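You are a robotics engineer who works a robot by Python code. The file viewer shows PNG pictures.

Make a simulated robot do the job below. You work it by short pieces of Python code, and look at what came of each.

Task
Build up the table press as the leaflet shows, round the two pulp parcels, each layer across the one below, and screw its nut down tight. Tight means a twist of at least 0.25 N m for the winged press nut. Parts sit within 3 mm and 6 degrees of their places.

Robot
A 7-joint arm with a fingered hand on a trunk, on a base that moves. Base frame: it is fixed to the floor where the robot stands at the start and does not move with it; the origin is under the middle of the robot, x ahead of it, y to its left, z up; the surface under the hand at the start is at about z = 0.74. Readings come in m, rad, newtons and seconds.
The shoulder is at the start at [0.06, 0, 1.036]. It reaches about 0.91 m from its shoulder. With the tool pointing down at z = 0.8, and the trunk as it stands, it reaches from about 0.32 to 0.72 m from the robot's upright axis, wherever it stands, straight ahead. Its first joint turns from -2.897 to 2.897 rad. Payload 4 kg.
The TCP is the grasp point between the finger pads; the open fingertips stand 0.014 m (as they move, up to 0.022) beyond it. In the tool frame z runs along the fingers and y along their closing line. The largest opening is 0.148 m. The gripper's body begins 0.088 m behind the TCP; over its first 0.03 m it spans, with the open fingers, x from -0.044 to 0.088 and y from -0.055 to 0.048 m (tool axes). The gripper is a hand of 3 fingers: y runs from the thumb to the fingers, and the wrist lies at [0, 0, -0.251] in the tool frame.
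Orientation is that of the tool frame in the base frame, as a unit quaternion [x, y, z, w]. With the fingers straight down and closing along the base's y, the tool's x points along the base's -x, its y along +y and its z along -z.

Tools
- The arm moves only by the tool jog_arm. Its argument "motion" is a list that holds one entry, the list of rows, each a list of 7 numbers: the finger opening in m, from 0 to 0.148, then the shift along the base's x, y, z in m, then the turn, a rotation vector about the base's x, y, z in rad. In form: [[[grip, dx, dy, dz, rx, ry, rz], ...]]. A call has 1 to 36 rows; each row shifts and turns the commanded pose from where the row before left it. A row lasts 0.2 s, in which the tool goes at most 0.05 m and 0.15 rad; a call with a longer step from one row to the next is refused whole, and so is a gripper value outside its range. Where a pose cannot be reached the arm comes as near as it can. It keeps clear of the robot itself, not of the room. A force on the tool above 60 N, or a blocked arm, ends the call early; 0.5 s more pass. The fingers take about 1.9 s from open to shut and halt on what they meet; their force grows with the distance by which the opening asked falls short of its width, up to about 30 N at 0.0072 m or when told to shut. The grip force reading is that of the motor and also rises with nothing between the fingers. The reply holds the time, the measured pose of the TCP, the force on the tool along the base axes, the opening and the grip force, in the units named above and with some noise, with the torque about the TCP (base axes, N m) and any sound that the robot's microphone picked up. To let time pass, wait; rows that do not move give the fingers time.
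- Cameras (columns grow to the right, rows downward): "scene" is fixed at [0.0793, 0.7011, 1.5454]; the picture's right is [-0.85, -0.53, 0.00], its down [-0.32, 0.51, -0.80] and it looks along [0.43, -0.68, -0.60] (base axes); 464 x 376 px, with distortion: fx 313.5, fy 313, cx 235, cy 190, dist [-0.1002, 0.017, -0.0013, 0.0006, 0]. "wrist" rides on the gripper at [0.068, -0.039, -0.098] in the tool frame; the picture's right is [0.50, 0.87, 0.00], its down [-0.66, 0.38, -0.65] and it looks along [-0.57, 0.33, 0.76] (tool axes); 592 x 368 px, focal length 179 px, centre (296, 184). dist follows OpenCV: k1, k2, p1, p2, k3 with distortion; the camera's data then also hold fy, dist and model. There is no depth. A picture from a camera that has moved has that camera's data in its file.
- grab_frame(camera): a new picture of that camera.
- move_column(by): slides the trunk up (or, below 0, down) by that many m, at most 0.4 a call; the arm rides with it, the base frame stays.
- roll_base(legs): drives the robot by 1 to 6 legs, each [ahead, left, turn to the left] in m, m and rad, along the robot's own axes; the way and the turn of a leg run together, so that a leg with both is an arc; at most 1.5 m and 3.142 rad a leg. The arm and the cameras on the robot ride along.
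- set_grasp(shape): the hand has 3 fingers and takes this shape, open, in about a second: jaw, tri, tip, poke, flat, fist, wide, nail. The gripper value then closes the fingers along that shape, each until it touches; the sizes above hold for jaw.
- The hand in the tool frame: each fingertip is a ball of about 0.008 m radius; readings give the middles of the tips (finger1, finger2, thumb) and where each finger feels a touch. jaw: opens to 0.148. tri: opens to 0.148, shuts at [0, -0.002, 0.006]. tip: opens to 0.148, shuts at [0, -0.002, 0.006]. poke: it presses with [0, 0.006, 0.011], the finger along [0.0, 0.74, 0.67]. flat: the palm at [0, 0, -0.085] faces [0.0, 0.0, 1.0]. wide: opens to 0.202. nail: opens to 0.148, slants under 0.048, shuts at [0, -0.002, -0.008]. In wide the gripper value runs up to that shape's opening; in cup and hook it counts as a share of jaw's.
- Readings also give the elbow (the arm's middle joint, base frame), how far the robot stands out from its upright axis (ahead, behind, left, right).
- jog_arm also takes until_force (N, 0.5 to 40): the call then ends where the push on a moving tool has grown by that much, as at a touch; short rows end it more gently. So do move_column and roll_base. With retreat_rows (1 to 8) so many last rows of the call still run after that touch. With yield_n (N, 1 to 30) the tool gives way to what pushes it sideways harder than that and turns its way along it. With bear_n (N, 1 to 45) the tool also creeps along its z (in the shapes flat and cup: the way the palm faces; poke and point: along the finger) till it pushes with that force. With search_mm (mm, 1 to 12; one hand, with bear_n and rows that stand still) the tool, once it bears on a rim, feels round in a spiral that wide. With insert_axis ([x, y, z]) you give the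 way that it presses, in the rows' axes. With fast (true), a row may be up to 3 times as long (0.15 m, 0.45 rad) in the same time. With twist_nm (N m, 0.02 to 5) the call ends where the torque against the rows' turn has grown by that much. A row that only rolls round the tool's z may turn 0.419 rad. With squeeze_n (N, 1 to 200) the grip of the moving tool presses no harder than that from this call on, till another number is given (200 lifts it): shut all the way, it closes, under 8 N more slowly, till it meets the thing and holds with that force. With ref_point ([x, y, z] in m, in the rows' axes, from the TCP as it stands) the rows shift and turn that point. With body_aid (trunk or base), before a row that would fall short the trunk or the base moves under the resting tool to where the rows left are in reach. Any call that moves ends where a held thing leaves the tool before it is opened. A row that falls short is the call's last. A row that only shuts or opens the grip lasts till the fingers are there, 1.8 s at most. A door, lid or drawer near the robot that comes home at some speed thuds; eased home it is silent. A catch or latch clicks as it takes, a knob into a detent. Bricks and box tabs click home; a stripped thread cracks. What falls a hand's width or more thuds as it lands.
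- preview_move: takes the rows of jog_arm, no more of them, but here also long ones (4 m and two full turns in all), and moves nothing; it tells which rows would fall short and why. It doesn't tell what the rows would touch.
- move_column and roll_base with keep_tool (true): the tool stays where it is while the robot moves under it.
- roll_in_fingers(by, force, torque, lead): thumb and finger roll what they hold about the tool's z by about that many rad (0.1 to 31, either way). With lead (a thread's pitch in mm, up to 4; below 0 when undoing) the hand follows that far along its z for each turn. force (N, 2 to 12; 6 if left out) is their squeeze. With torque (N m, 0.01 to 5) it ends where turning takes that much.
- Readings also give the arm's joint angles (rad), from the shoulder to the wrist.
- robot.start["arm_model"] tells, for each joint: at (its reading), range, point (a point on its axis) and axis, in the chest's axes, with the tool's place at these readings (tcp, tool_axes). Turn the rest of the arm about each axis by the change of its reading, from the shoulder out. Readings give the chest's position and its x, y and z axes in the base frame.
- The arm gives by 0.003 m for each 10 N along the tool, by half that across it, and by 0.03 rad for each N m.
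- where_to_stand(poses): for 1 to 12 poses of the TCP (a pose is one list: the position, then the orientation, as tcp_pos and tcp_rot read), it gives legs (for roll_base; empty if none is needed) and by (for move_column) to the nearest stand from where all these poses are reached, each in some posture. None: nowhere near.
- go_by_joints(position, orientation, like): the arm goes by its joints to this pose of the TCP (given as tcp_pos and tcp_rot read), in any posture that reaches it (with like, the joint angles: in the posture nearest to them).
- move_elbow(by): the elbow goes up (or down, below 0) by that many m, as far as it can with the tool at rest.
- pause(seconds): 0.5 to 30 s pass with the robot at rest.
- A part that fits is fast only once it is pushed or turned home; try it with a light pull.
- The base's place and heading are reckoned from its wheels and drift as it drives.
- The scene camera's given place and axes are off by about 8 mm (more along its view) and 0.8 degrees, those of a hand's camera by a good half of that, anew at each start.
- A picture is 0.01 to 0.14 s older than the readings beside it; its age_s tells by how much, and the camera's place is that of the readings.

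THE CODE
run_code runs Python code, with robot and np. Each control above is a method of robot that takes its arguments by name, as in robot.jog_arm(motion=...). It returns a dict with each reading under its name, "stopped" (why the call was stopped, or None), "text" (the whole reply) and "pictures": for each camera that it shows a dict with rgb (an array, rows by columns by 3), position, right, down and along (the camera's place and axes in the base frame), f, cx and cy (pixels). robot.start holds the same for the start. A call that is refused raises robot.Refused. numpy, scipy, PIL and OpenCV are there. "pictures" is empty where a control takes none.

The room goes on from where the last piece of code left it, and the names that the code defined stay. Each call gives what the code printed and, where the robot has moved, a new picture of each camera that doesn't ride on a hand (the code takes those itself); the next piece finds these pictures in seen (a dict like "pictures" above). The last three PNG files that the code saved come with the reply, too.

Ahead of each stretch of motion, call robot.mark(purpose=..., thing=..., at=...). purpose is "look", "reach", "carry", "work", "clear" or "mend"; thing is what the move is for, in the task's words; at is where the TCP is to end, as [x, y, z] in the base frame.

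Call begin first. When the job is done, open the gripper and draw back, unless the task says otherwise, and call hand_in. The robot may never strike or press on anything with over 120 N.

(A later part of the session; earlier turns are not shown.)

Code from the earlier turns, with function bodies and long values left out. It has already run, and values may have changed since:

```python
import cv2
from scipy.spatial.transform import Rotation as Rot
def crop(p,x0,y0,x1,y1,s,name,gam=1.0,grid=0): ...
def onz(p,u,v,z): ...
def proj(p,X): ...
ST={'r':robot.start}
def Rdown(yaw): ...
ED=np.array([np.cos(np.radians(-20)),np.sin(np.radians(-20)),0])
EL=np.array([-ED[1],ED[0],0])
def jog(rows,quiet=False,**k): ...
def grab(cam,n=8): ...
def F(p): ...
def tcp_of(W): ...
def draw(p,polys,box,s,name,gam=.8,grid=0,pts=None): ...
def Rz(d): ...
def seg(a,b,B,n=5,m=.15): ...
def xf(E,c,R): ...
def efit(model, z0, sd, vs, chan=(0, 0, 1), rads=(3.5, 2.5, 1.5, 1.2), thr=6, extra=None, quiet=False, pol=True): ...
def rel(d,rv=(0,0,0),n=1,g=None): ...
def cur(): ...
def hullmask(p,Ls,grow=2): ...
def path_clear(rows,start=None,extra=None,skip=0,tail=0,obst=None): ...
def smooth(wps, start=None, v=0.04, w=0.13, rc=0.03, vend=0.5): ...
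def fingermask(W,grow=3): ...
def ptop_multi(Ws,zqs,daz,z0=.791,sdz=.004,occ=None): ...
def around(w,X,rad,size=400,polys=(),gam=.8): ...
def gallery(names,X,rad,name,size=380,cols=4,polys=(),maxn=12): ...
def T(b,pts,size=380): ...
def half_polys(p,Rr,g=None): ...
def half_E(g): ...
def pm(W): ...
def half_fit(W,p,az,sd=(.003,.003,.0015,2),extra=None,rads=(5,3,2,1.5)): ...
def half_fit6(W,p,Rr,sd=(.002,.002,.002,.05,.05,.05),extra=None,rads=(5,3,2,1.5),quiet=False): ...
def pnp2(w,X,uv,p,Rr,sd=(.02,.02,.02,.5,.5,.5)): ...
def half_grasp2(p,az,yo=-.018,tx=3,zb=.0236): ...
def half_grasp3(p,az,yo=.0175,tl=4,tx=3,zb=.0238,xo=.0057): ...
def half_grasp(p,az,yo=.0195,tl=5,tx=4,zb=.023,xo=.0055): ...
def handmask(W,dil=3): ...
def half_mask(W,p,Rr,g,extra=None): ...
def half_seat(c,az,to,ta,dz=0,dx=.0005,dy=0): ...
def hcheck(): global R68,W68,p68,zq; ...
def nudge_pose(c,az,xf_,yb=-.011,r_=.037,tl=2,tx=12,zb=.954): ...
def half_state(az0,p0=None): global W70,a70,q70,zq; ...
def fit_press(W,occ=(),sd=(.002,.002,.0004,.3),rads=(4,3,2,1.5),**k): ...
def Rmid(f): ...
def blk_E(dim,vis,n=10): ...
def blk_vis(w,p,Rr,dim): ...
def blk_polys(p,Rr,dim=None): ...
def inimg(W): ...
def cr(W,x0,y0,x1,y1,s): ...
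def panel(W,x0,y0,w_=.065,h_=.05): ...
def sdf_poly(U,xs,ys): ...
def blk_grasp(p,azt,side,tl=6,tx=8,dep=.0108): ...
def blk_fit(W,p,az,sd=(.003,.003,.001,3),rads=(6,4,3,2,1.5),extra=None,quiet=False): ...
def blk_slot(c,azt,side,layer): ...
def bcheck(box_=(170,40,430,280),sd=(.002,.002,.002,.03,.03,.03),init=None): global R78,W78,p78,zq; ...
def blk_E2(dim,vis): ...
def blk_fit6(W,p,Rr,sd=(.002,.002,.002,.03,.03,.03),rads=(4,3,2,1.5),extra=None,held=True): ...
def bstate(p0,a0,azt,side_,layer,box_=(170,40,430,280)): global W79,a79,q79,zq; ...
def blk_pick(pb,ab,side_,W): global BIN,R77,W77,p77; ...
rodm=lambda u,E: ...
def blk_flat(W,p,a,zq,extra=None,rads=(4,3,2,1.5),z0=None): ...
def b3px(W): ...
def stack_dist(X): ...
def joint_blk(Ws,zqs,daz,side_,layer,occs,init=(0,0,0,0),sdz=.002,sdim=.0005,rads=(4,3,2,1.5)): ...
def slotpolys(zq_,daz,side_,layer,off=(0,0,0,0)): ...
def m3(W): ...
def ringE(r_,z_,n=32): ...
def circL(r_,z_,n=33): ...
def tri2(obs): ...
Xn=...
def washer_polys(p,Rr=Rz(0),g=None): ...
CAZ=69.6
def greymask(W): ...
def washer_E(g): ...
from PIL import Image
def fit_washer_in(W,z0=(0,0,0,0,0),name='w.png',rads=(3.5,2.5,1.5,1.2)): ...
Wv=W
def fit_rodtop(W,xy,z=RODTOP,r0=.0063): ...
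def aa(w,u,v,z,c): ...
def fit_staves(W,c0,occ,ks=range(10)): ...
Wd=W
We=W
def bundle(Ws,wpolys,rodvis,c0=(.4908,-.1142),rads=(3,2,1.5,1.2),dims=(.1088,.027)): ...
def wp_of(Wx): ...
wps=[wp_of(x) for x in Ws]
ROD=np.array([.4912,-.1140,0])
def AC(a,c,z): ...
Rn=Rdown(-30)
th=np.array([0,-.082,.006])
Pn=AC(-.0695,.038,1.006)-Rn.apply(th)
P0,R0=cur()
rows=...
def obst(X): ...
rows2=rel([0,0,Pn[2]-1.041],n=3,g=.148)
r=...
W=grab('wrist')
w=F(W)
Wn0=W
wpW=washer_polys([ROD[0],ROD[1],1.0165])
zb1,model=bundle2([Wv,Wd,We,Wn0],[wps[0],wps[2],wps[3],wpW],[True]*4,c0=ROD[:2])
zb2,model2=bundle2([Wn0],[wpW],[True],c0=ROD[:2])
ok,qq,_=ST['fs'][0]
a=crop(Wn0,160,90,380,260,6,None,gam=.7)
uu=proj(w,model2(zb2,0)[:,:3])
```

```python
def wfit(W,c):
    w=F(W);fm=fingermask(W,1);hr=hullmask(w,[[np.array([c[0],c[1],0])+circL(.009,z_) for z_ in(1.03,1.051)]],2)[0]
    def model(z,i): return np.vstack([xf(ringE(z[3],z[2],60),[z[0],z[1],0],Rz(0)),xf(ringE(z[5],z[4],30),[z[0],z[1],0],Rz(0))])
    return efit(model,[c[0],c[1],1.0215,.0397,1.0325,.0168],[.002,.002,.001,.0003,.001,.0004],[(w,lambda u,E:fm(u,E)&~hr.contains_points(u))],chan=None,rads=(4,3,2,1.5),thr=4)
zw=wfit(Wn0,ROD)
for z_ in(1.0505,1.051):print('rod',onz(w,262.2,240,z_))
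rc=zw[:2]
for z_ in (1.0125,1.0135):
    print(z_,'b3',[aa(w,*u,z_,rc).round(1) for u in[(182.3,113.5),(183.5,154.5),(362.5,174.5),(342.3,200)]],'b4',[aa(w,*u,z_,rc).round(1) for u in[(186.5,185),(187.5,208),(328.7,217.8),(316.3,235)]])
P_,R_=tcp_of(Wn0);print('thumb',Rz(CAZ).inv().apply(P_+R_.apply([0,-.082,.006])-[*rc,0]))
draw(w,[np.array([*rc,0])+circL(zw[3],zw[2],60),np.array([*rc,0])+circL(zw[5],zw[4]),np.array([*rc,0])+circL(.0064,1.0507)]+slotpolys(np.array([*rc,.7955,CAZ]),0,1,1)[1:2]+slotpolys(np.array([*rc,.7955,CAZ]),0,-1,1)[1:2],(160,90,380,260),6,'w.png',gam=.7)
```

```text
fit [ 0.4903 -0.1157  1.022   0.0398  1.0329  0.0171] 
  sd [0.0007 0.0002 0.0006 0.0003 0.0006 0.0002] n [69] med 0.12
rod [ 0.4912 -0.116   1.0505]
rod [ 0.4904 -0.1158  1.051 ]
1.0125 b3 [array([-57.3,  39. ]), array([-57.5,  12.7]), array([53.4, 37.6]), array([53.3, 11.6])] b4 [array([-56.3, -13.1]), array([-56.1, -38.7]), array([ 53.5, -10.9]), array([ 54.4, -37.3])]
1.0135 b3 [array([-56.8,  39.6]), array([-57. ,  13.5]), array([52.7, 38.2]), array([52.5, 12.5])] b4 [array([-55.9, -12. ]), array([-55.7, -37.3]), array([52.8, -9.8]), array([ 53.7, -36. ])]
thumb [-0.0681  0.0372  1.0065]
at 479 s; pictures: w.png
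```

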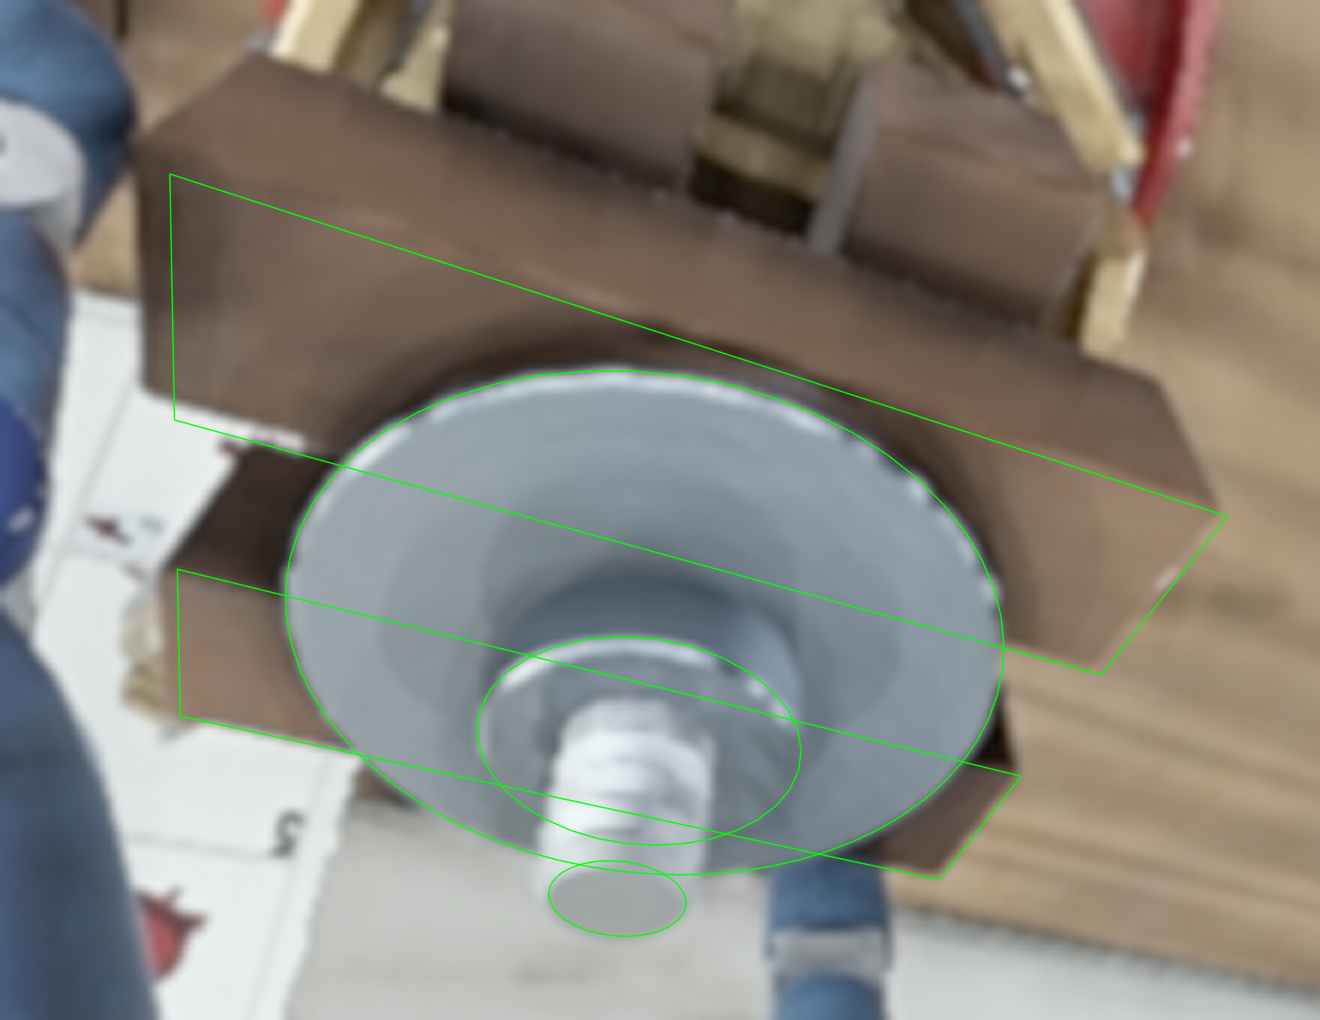

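```python
dv=Rz(CAZ).apply([.0046,-.0046,0])
r=jog(rel(dv,n=3,g=.148)+rel([0,0,0],g=.148))
W=grab('wrist');w=F(W);Wn1=W
zw=wfit(W,ROD);rc=zw[:2]
P_,R_=tcp_of(W);print('thumb',Rz(CAZ).inv().apply(P_+R_.apply([0,-.082,.006])-[*rc,0]))
draw(w,[np.array([*rc,0])+circL(zw[3],zw[2],60),np.array([*rc,0])+circL(zw[5],zw[4]),np.array([*rc,0])+circL(.0064,zw[2]+.029)]+slotpolys(np.array([*rc,.7955+zw[2]-1.022,CAZ]),0,1,1)[1:2]+slotpolys(np.array([*rc,.7955+zw[2]-1.022,CAZ]),0,-1,1)[1:2],(160,80,380,250),6,'w.png',gam=.7,grid=10)
```

```text
t 480.2 P [ 0.4798 -0.092   1.011 ] F [-0.6, -1.3, 1.0] M [-0.01, -0.04, 0.02] gap 0.1477 gf 0.1 stop None
    touch: [-, -, [0.0013, -0.0751, -0.002]]
    joints allow a turn about the tool's z of: [5.76, -1.396]
fit [ 0.4903 -0.1145  1.021   0.0395  1.0317  0.0169] 
  sd [0.0008 0.0002 0.0008 0.0004 0.0007 0.0002] n [69] med 0.21
thumb [-0.0645  0.032   1.0052]
at 480 s; pictures: scene, w.png
```

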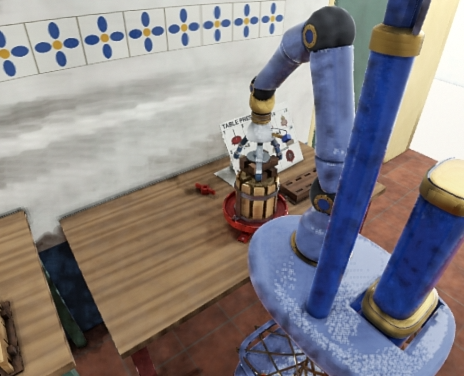

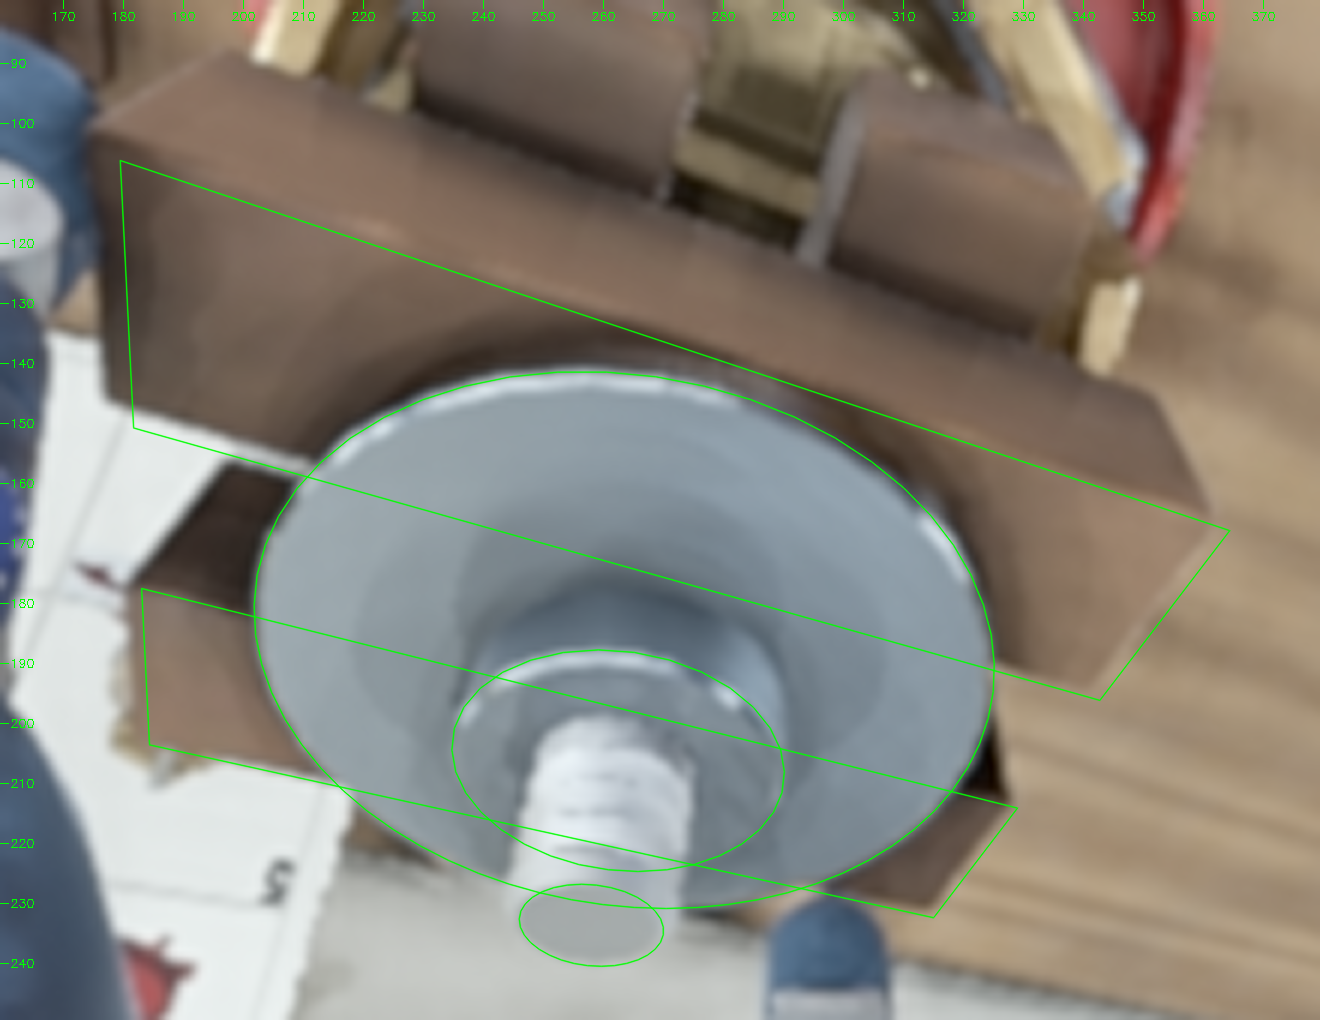

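```python
dv=Rz(CAZ).apply([.0025,-.0027,0])
r=jog(rel(dv,n=2,g=.148)+rel([0,0,0],g=.148))
def look_blocks(box=(160,80,380,250)):
    global W,w,zw,rc
    W=grab('wrist');w=F(W);zw=wfit(W,ROD);rc=zw[:2]
    P_,R_=tcp_of(W);print('thumb',Rz(CAZ).inv().apply(P_+R_.apply([0,-.082,.006])-[*rc,0]))
    zz=np.array([*rc,.7955+zw[2]-1.022,CAZ])
    draw(w,[np.array([*rc,0])+circL(zw[3],zw[2],60),np.array([*rc,0])+circL(zw[5],zw[4]),np.array([*rc,0])+circL(.0064,zw[2]+.029)]+slotpolys(zz,0,1,1)[1:2]+slotpolys(zz,0,-1,1)[1:2],box,6,'w.png',gam=.7,grid=10)
look_blocks();Wn2=W
```

```text
t 480.9 P [ 0.4808 -0.0919  1.0124] F [0.4, -1.1, 1.3] M [0.0, 0.0, 0.0] gap 0.1477 gf 0.0 stop None
    touch: [-, -, [0.0009, -0.0743, -0.0015]]
    joints allow a turn about the tool's z of: [5.585, -1.396]
fit [ 0.4907 -0.1129  1.0222  0.0399  1.0328  0.017 ] 
  sd [0.0007 0.0002 0.0007 0.0003 0.0006 0.0002] n [70] med 0.14
thumb [-0.0625  0.0301  1.0067]
at 481 s; pictures: scene, w.png
```

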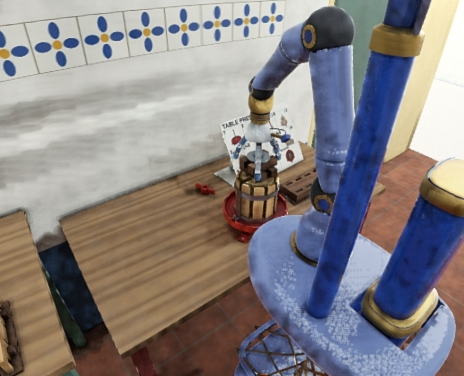

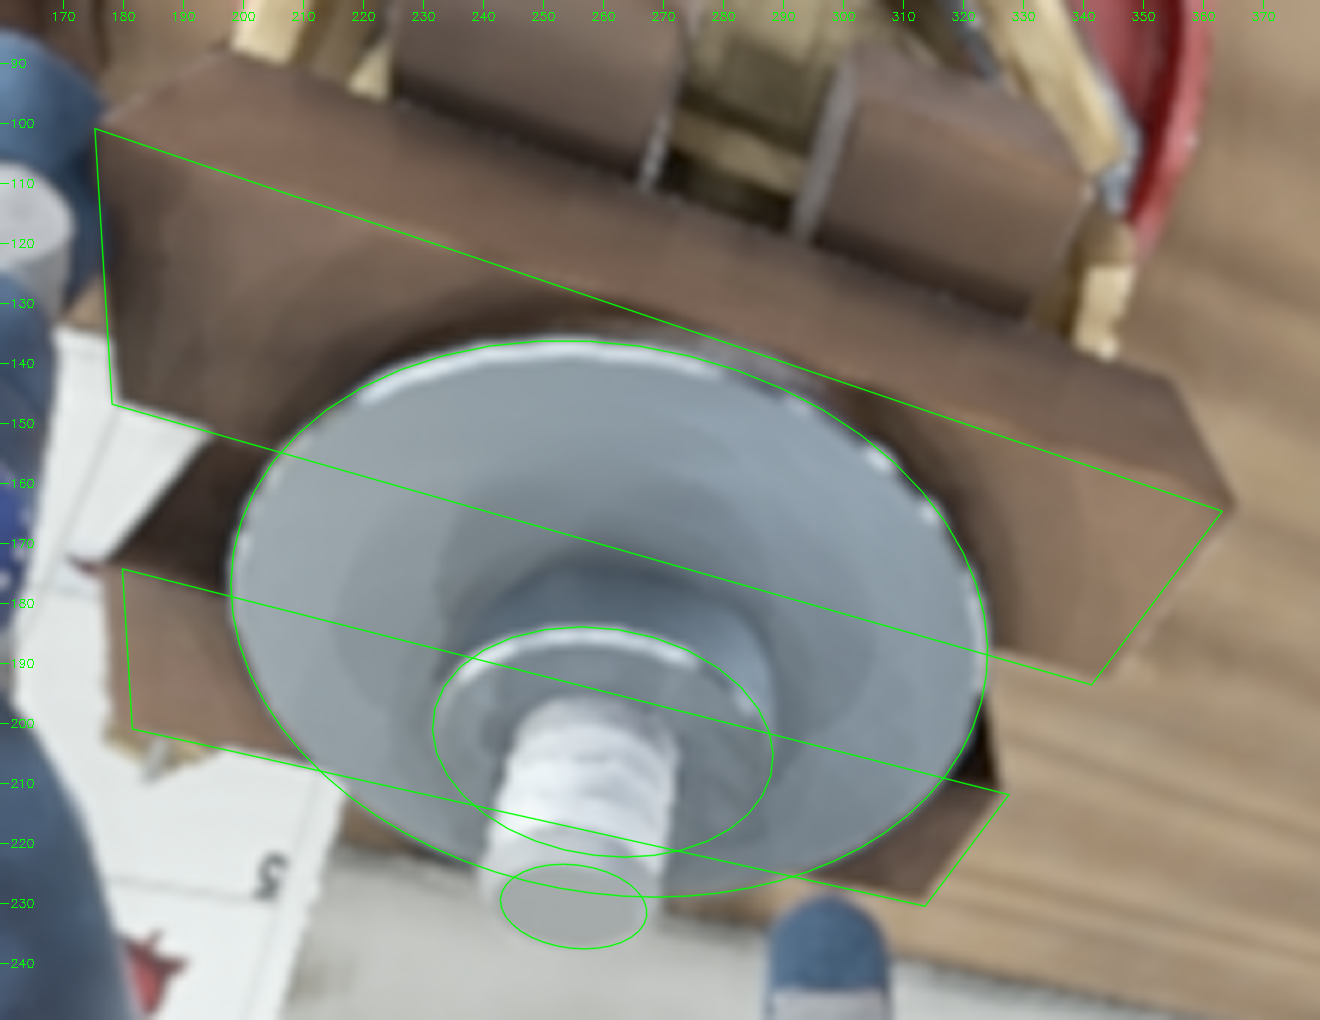

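```python
Rv=Rdown(-20);P0,R0=cur()
hov=np.array([Xn[0],Xn[1],.815])
rows0=rel(Rz(CAZ).apply([-.004,0,.001]),g=.148)
P1=P0+np.array(rows0[0][1:4])
rows=rows0+smooth([(P1+[0,0,.045],None,.148),(P1+[.02,0,.078],None,.14),([.58,-.105,1.085],Rv,.10),([.69,-.125,.98],Rv,.075),([.742,-.142,.875],Rv,.065),(hov,Rv,.06)],start=(P1,R0),v=.04)
print(len(rows),path_clear(rows,obst=lambda X:np.maximum(obst(X),np.hypot(*(X[:,:2]-ROD[:2]).T)-.15)).round(3))
def leaf(X):
    D=X@ED;L=X@EL;return np.linalg.norm(np.maximum(np.c_[abs(D-.73)-.09,L-0.0,X[:,2]-1.01],0),axis=1)
print(path_clear(rows,obst=leaf).round(3));print(path_clear(rows,obst=stack_dist).round(3))
print(robot.preview_move(motion=[rows+rel([0,0,-.05],n=2,g=.06)])['text'])
```

```text
16 [-0.002  0.     0.001  0.006  0.021  0.038  0.044  0.048  0.039  0.044  0.051  0.056  0.048  0.041  0.04   0.043  0.054  0.065  0.076  0.079  0.077
  0.079  0.081  0.086  0.093  0.101  0.108  0.115  0.117  0.12   0.121  0.122]
[0.123 0.121 0.122 0.122 0.125 0.13  0.133 0.138 0.136 0.119 0.106 0.093 0.081 0.068 0.059 0.052 0.052 0.051 0.052 0.05  0.047 0.046 0.046 0.047
 0.047 0.047 0.048 0.048 0.048 0.048 0.048 0.048]
[0.012 0.012 0.021 0.03  0.047 0.064 0.077 0.089 0.088 0.087 0.085 0.084 0.073 0.063 0.053 0.046 0.045 0.048 0.057 0.067 0.075 0.072 0.064 0.059
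 0.058 0.061 0.066 0.073 0.075 0.078 0.079 0.08 ]
every row is in reach
fingertips at the last pose, as now bent (base frame): [[0.697, -0.083, 0.759], [0.83, -0.131, 0.759], [0.721, -0.222, 0.758]]
at 481 s; pictures: scene
```

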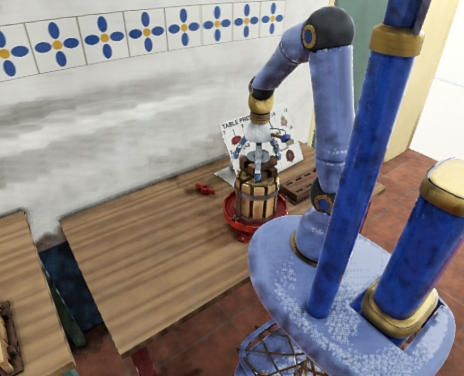

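```python
robot.mark(purpose="reach",thing="winged press nut",at=[float(Xn[0]),float(Xn[1]),.765])
r=jog(rows)
W=grab('wrist');w=F(W);Wk=W
crop(W,0,0,592,368,2,'w.png');crop(W,200,40,400,200,6,'w2.png',gam=.7,grid=10)
```

```text
t 484.7 P [ 0.7495 -0.1447  0.8153] F [-0.3, -0.3, -0.2] M [0.02, -0.01, 0.04] gap 0.0594 gf 0.1 stop None
    joints allow a turn about the tool's z of: [5.061, -1.571]
at 485 s; pictures: scene, w.png, w2.png
```

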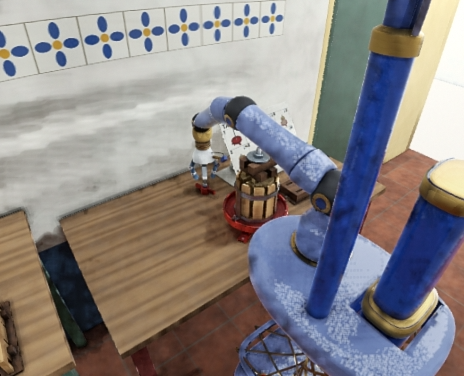

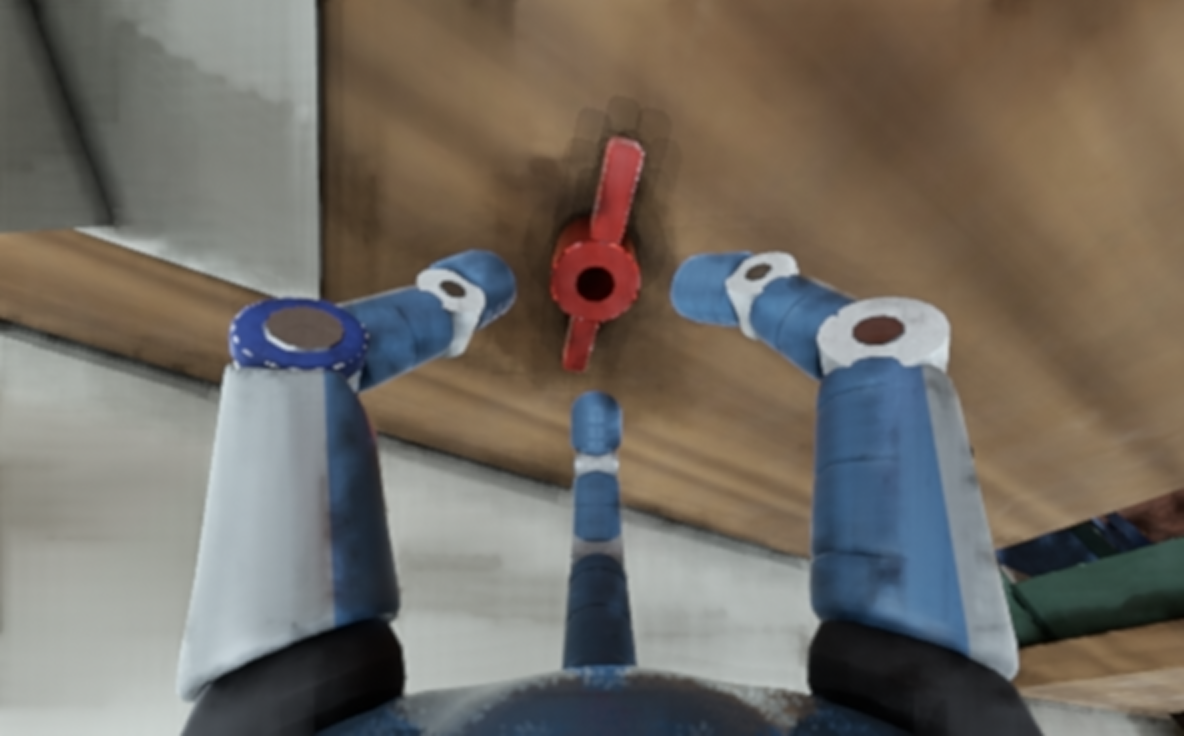

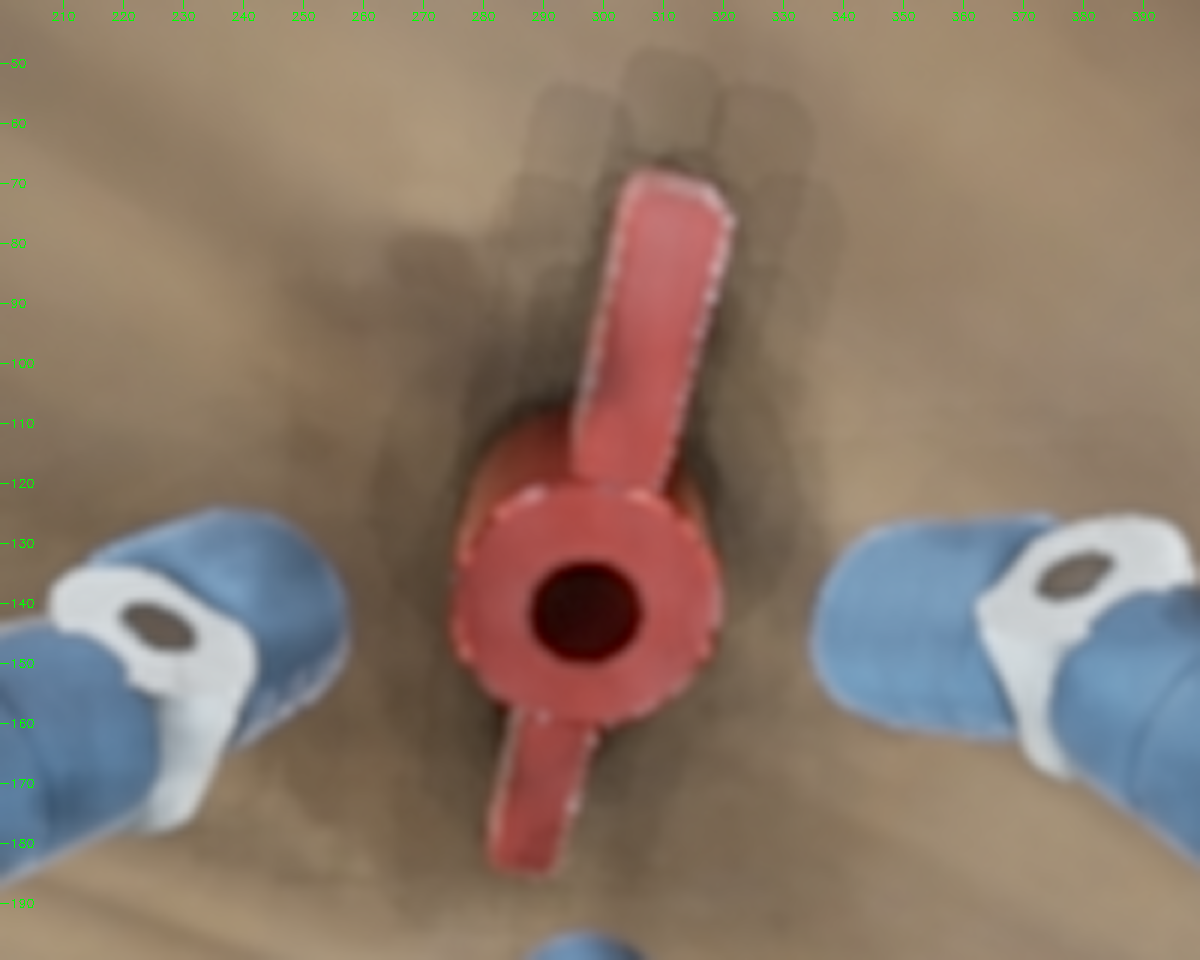

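```python
def nut_E(g):
    rh,ri,L,hw,dz=g   # origin: centre of hub top
    E=[ringE(rh,0,40),ringE(ri,0,24)]
    for sx in(1,-1):
        for sy in(1,-1): E.append(seg([sx*(rh+.003),sy*hw,-dz],[sx*(L-.004),sy*hw,-dz],[0,0,0],9,0))
        E.append(seg([sx*L,-hw*.5,-dz],[sx*L,hw*.5,-dz],[0,0,0],3,0))
    return np.vstack(E)
def nut_polys(c,Rr,g,H=.0273,wh=.014):
    rh,ri,L,hw,dz=g;Q=np.array([[L,hw,0],[L,-hw,0],[-L,-hw,0],[-L,hw,0],[L,hw,0]])
    return [np.array(c)+Rr.apply(l) for l in(circL(rh,0),circL(ri,0),circL(rh,-H),Q-[0,0,dz],Q-[0,0,dz+wh])]
x=onz(w,297,141.4,.7698);a1=onz(w,312,70,.768);a2=onz(w,286.5,185,.768);print(x,a1,a2,np.degrees(np.arctan2(*(a2-a1)[1::-1])),np.linalg.norm(a2-a1))
az0=np.degrees(np.arctan2(*(a2-a1)[1::-1]))
zn=efit(lambda z,i:xf(nut_E(z[4:9]),z[:3],Rz(z[3])),[*x,az0,.019,.0078,np.linalg.norm(a2-a1)/2,.0063,.001],[.002,.002,.001,2,.0005,.0005,.002,.0006,.002],[(w,None)],chan=None,rads=(3,2,1.5),thr=4)
NG=zn[4:9].copy()
draw(w,nut_polys(zn[:3],Rz(zn[3]),NG),(240,40,360,200),6,'w2.png',gam=.7)
c=[]
for nm,Wx in list(globals().items()):
    if isinstance(Wx,dict) and 'rgb' in Wx and nm[0]=='W' and 'dist' not in Wx:
        try: wx=F(Wx)
        except Exception: continue
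        dz=zn[:3]-wx['position'];uu=proj(wx,zn[None,:3])[0]
        if dz@wx['along']>0 and 0<uu[0]<592 and 0<uu[1]<368: c.append((round(np.linalg.norm(dz),3),nm,uu.round(),round(np.degrees(np.arcsin(-dz[2]/np.linalg.norm(dz)))),round(np.degrees(np.arctan2(dz[1],dz[0])))))
for k in sorted(c,key=lambda k:k[0])[:25]: print(k)
```

```text
[ 0.7501 -0.1438  0.7698] [ 0.6972 -0.143   0.768 ] [ 0.8024 -0.1457  0.768 ] -1.4784835277809705 0.10517520595765784
fit [ 0.7502 -0.1437  0.7701 -2.3556  0.0193  0.0081  0.0533  0.007   0.0046] 
  sd [0.0006 0.0001 0.0011 0.1234 0.0002 0.0001 0.0004 0.0001 0.0004] n [106] med 0.15
(np.float64(0.157), 'W', array([297., 142.]), 62, 11)
(np.float64(0.157), 'Wk', array([297., 142.]), 62, 11)
(np.float64(0.198), 'W60', array([414., 215.]), 27, -163)
(np.float64(0.199), 'W61', array([414., 216.]), 27, -164)
(np.float64(0.202), 'W59', array([361., 242.]), 27, -155)
(np.float64(0.211), 'W63', array([399., 191.]), 34, -163)
(np.float64(0.213), 'W66', array([199., 229.]), 26, -117)
(np.float64(0.214), 'W62', array([400., 191.]), 34, -163)
(np.float64(0.214), 'W65', array([198., 230.]), 25, -117)
(np.float64(0.215), 'W58', array([358., 220.]), 34, -156)
(np.float64(0.22), 'W67', array([204., 218.]), 29, -117)
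(np.float64(0.226), 'W64', array([216., 216.]), 30, -118)
(np.float64(0.238), 'W57', array([174., 221.]), 21, -120)
(np.float64(0.242), 'W56', array([160., 199.]), 21, -125)
(np.float64(0.245), 'W49', array([466., 137.]), 47, -120)
(np.float64(0.245), 'W50', array([466., 141.]), 47, -120)
(np.float64(0.25), 'W54', array([117., 199.]), 17, -133)
(np.float64(0.25), 'W55', array([118., 199.]), 18, -133)
(np.float64(0.262), 'W48', array([396., 143.]), 42, -120)
(np.float64(0.262), 'W53', array([161., 173.]), 27, -128)
(np.float64(0.279), 'W47', array([434., 101.]), 45, -104)
(np.float64(0.283), 'W51', array([446., 120.]), 54, -120)
(np.float64(0.286), 'W33', array([162., 125.]), 40, -54)
(np.float64(0.287), 'W45', array([436., 103.]), 49, -103)
(np.float64(0.287), 'W46', array([436., 103.]), 49, -103)
at 485 s; pictures: w2.png
```

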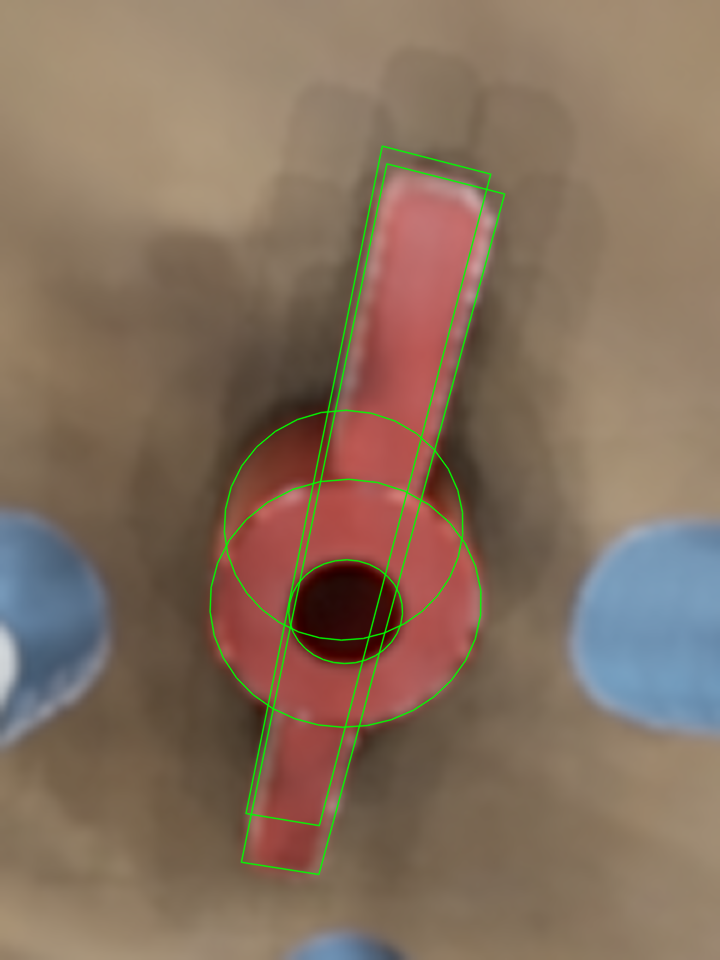

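```python
ims=[]
for nm in ['W60','W63','W66','W64','W57','W56','W54','W53','W33']:
    wx=F(globals()[nm]);uu=proj(wx,(zn[:3]-[0,0,.012])[None])[0];u0,v0=int(uu[0]),int(uu[1])
    a=crop(wx,max(u0-60,0),v0-35,max(u0-60,0)+120,v0+35,4,None,gam=.7);cv2.putText(a,nm,(5,15),0,.5,(0,255,0));ims.append(a)
Image.fromarray(np.vstack([np.hstack(ims[i:i+3]) for i in(0,3,6)])).save('w.png')
```

```text
at 485 s; pictures: w.png
```

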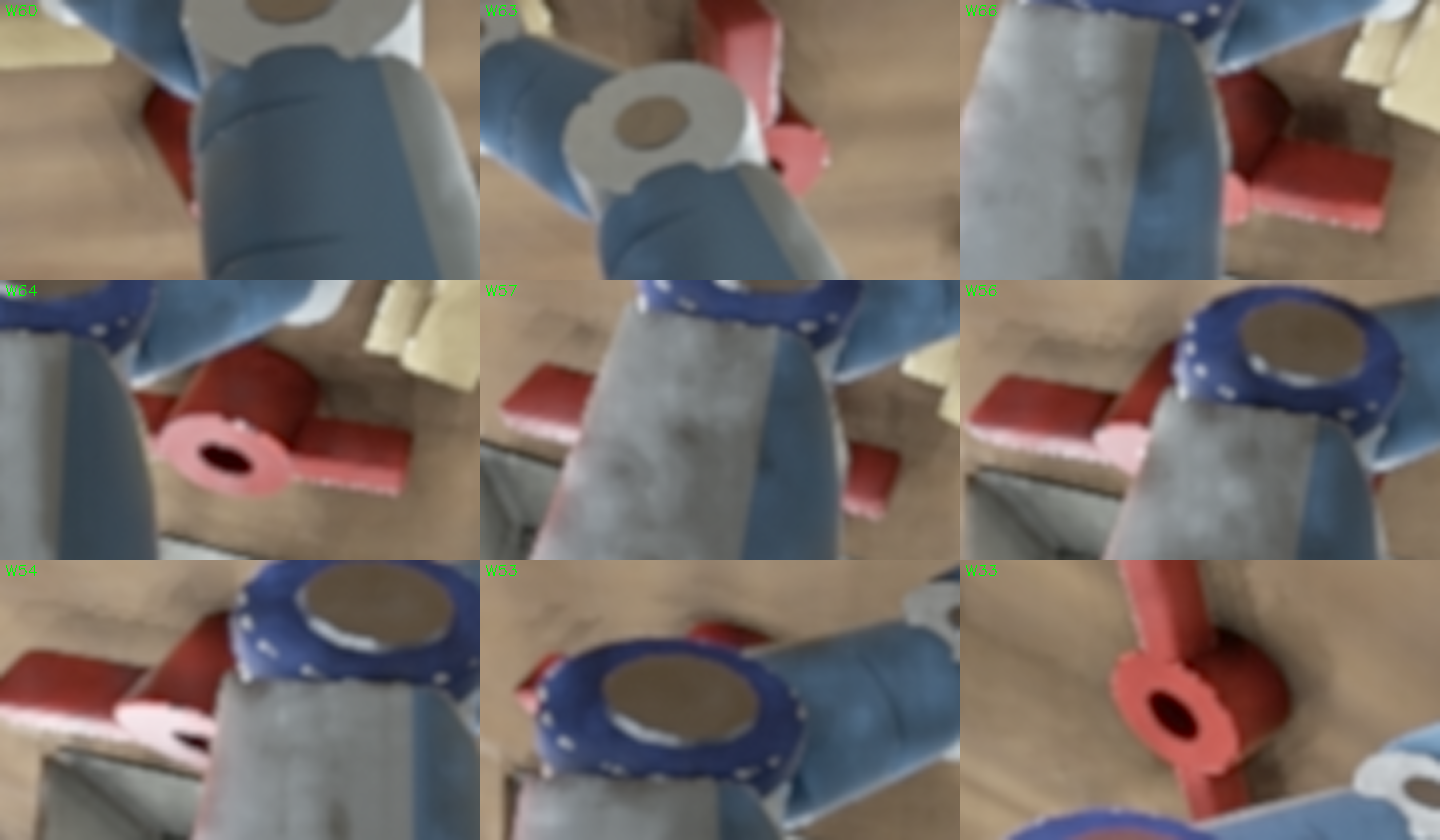

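```python
zn2=efit(lambda z,i:xf(nut_E([*z[4:8],0.0003]),z[:3],Rz(z[3])),[*x,-2.,.019,.0078,.052,.0063],[.002,.002,.001,2,.0005,.0005,.002,.0006],[(w,None)],chan=None,rads=(3,2,1.5),thr=4)
NG=np.array([*zn2[4:8],.0003])
ims=[]
for nm,uh in [('W64',None),('W56',None),('W66',None),('W33',None)]:
    wx=F(globals()[nm]);uu=proj(wx,(zn[:3]-[0,0,.012])[None])[0];u0,v0=int(uu[0]),int(uu[1])
    a=draw(wx,nut_polys(np.array([*Xn[:2],.7698]),Rz(zn2[3]),NG,wh=.016),(u0-60,v0-35,u0+60,v0+35),6,None,gam=.7);ims.append(a)
Image.fromarray(np.vstack([np.hstack(ims[i:i+2]) for i in(0,2)])).save('w.png')
```

```text
fit [ 0.7502 -0.1439  0.77   -1.9146  0.0193  0.0081  0.0519  0.0067] 
  sd [0.0005 0.0001 0.001  0.1447 0.0002 0.0001 0.0004 0.0001] n [103] med 0.27
at 485 s; pictures: w.png
```

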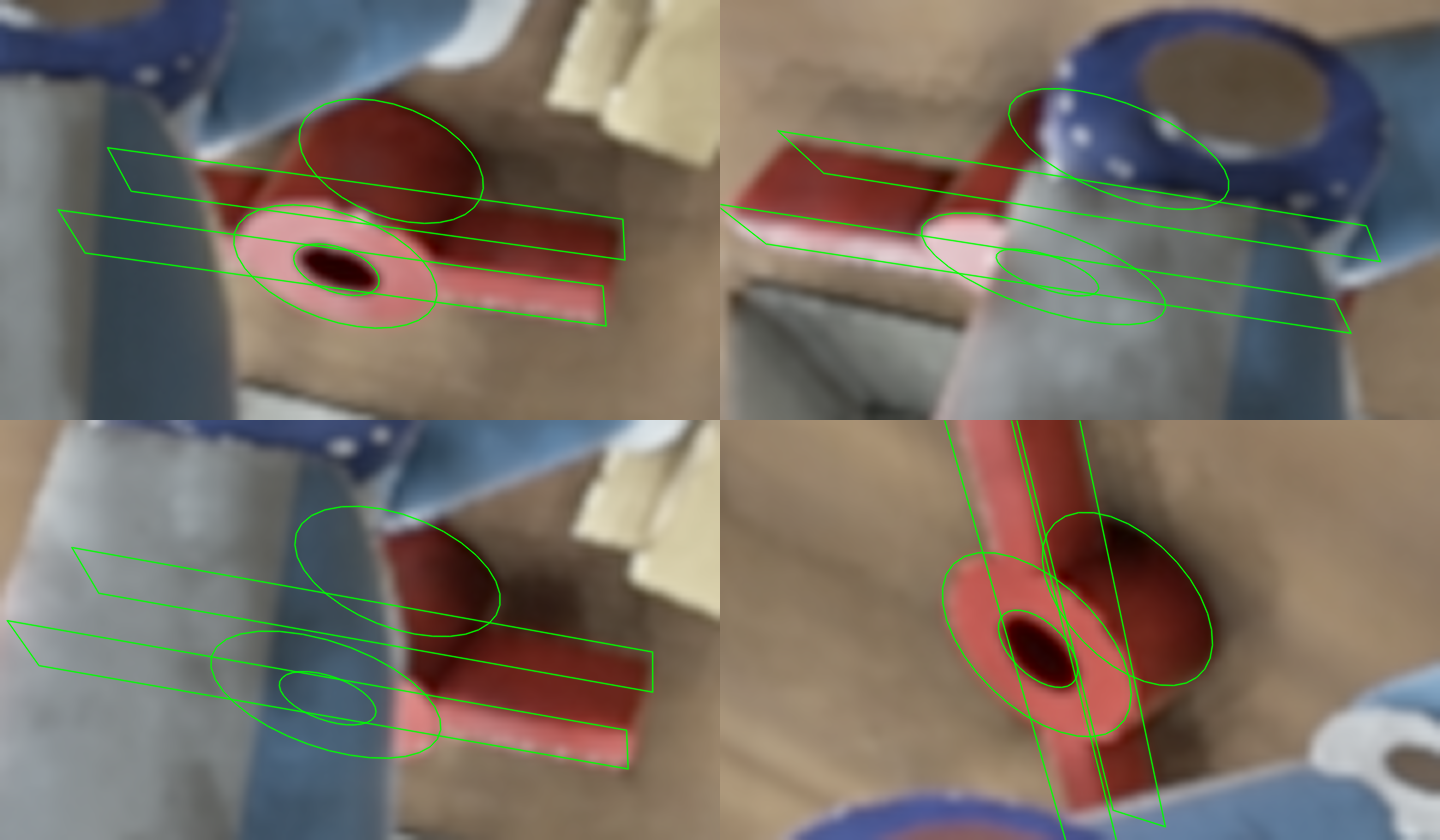

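```python
P_,R_=tcp_of(Wk);Rt=Rdown(-2.0)
d=np.array([zn2[0],zn2[1],zn2[2]-.0035])-P_;rv=(Rt*R_.inv()).as_rotvec();print(d,np.degrees(rv))
rows=rel([d[0],d[1],-.021],rv,n=3,g=.056)+rel([0,0,d[2]+.021+.006],n=2,g=.056)+rel([0,0,-.006],g=.056)
r=jog(rows)
W=grab('wrist');w=F(W);Wg=W
P_,R_=tcp_of(W)
def nfit(W,c,az,sdt=1e-4,name='w2.png',box=(200,40,400,240)):
    w=F(W);fm=fingermask(W,0)
    z=efit(lambda z,i:xf(nut_E(NG),z[:3],Rot.from_rotvec([z[4],z[5],0])*Rz(z[3])),[*c,az,0,0],[.002,.002,.002,3,sdt,sdt],[(w,fm)],chan=None,rads=(4,3,2,1.5),thr=4)
    Rr=Rot.from_rotvec([z[4],z[5],0])*Rz(z[3]);P_,R_=tcp_of(W)
    print('hub top in tool',R_.inv().apply(z[:3]-P_),'az',z[3].round(1),'tilt',np.degrees(z[4:6]).round(2))
    draw(w,nut_polys(z[:3],Rr,NG,wh=.016)[:4],box,5,name,gam=.7);return z[:3],Rr,z
c,Rr,z=nfit(W,zn2[:3],-2)
```

```text
[ 0.0012 -0.0001 -0.049 ] [-0.1331  0.0358 17.9397]
t 486.4 P [ 0.7494 -0.1439  0.7657] F [-0.7, 0.7, -0.6] M [0.02, -0.02, 0.03] gap 0.0546 gf 0.0 stop None
    joints allow a turn about the tool's z of: [5.236, -1.222]
fit [ 0.7507 -0.1439  0.7704 -0.9316  0.     -0.    ] 
  sd [0.0001 0.0001 0.0003 0.1457 0.0001 0.0001] n [77] med 0.28
hub top in tool [-0.0002  0.0003 -0.0052] az -0.9 tilt [ 0. -0.]
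at 486 s; pictures: scene, w2.png
```

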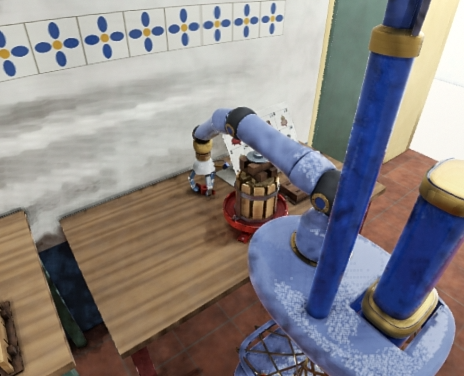

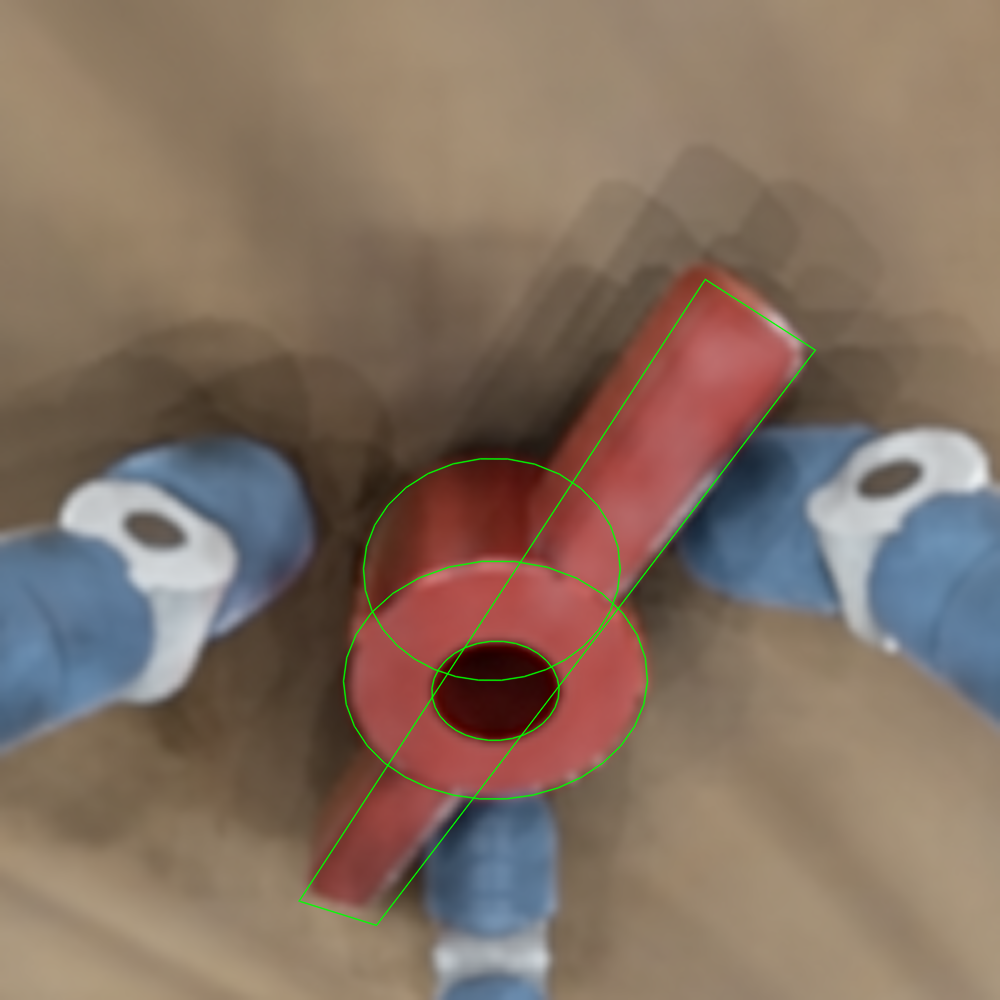

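```python
r=jog(rel([0,0,0.0005],n=3,g=0),squeeze_n=15); print(r['fingertips'])
W=grab('wrist');c,Rr,z=nfit(W,c,-1,sdt=.03)
```

```text
t 488.6 P [ 0.7508 -0.1461  0.7658] F [-0.7, 0.8, 0.0] M [0.0, -0.01, 0.02] gap 0.0314 gf 10.5 stop None
    touch: [[0.0168, 0.0087, 0.0056], [-0.0152, 0.0094, 0.0059], [0.0013, -0.019, 0.006]]
    joints allow a turn about the tool's z of: [5.236, -1.222]
[[0.0207, 0.0119, 0.006], [-0.0203, 0.0118, 0.0061], [0.0001, -0.0236, 0.0057]]
fit [ 0.7508 -0.1458  0.7719 -1.4833  0.0046  0.039 ] 
  sd [0.0002 0.0001 0.0003 0.1763 0.0117 0.0061] n [60] med 0.23
hub top in tool [-0.0004 -0.0002 -0.0051] az -1.5 tilt [0.26 2.23]
at 489 s; pictures: scene, w2.png
```

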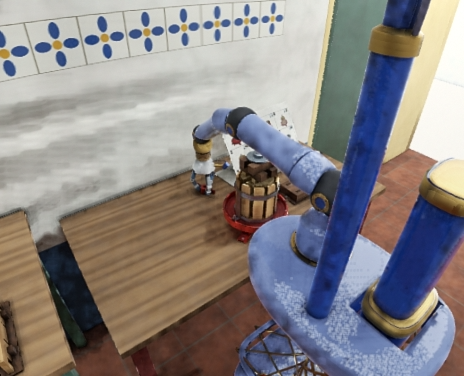

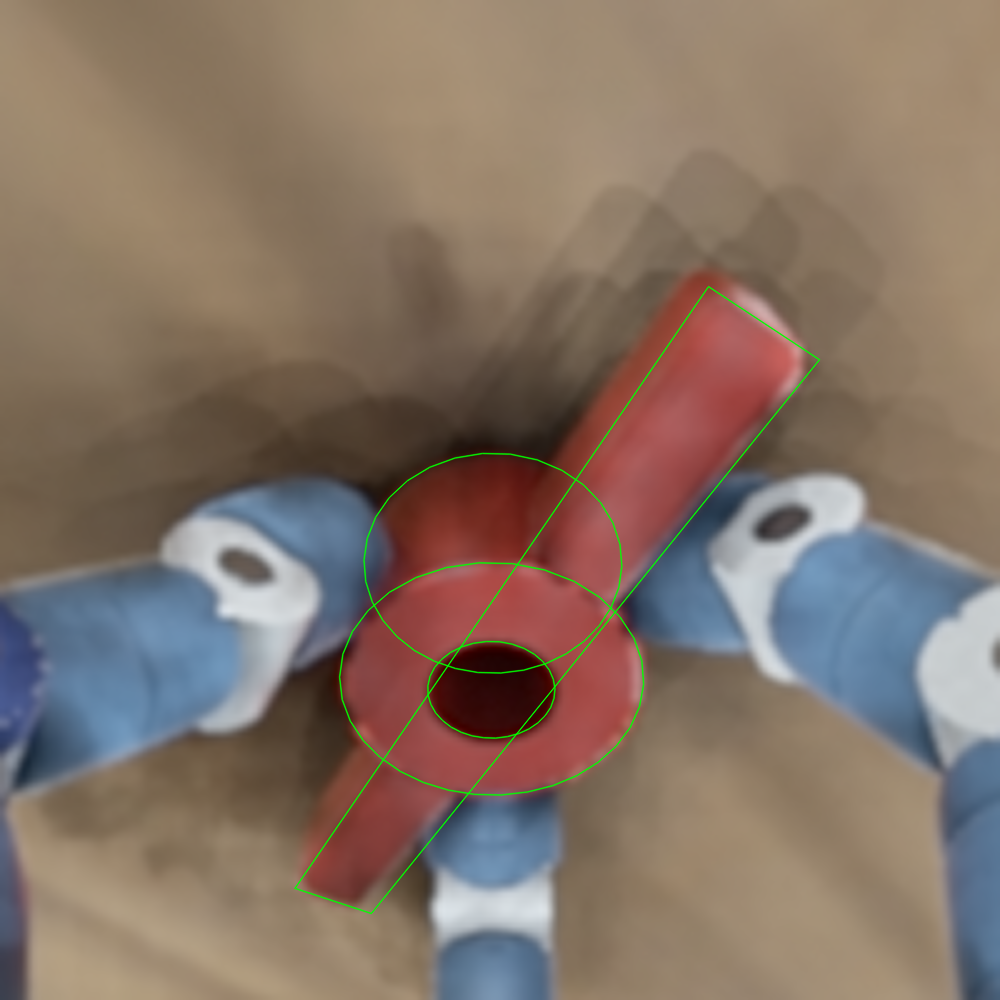

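```python
Wg2=W
robot.mark(purpose="carry",thing="winged press nut",at=[float(ROD[0]),float(ROD[1]),1.072])
r=jog(rel([0,0,.006],g=0)+rel([0,0,.012],g=0)+rel([0,0,.008],g=0))
W=grab('wrist');Wl=W;c,Rr,z=nfit(W,c+[0,0,.026],-1,sdt=.03)
print(r['fingertips'],r['joint angles'] if 'joint angles' in r else list(r.keys()))
```

```text
t 490.1 P [ 0.7514 -0.1444  0.7937] F [0.2, -0.5, -2.2] M [0.03, -0.01, 0.02] gap 0.0315 gf 14.6 stop None
    touch: [[0.0162, 0.0089, 0.0058], [-0.0144, 0.0079, 0.0066], [0.0011, -0.02, 0.0058]]
    joints allow a turn about the tool's z of: [5.411, -1.222]
fit [ 0.7509 -0.1459  0.7989 -1.5772  0.0132  0.0558] 
  sd [0.0002 0.0001 0.0003 0.2287 0.0113 0.0056] n [58] med 0.21
hub top in tool [-0.0006 -0.0006 -0.0052] az -1.6 tilt [0.75 3.2 ]
[[0.0207, 0.0119, 0.006], [-0.0194, 0.0111, 0.006], [0.0001, -0.0236, 0.0057]] [-0.038, 1.257, -0.201, 0.918, 0.232, 0.99, -2.035]
at 490 s; pictures: scene, w2.png
```

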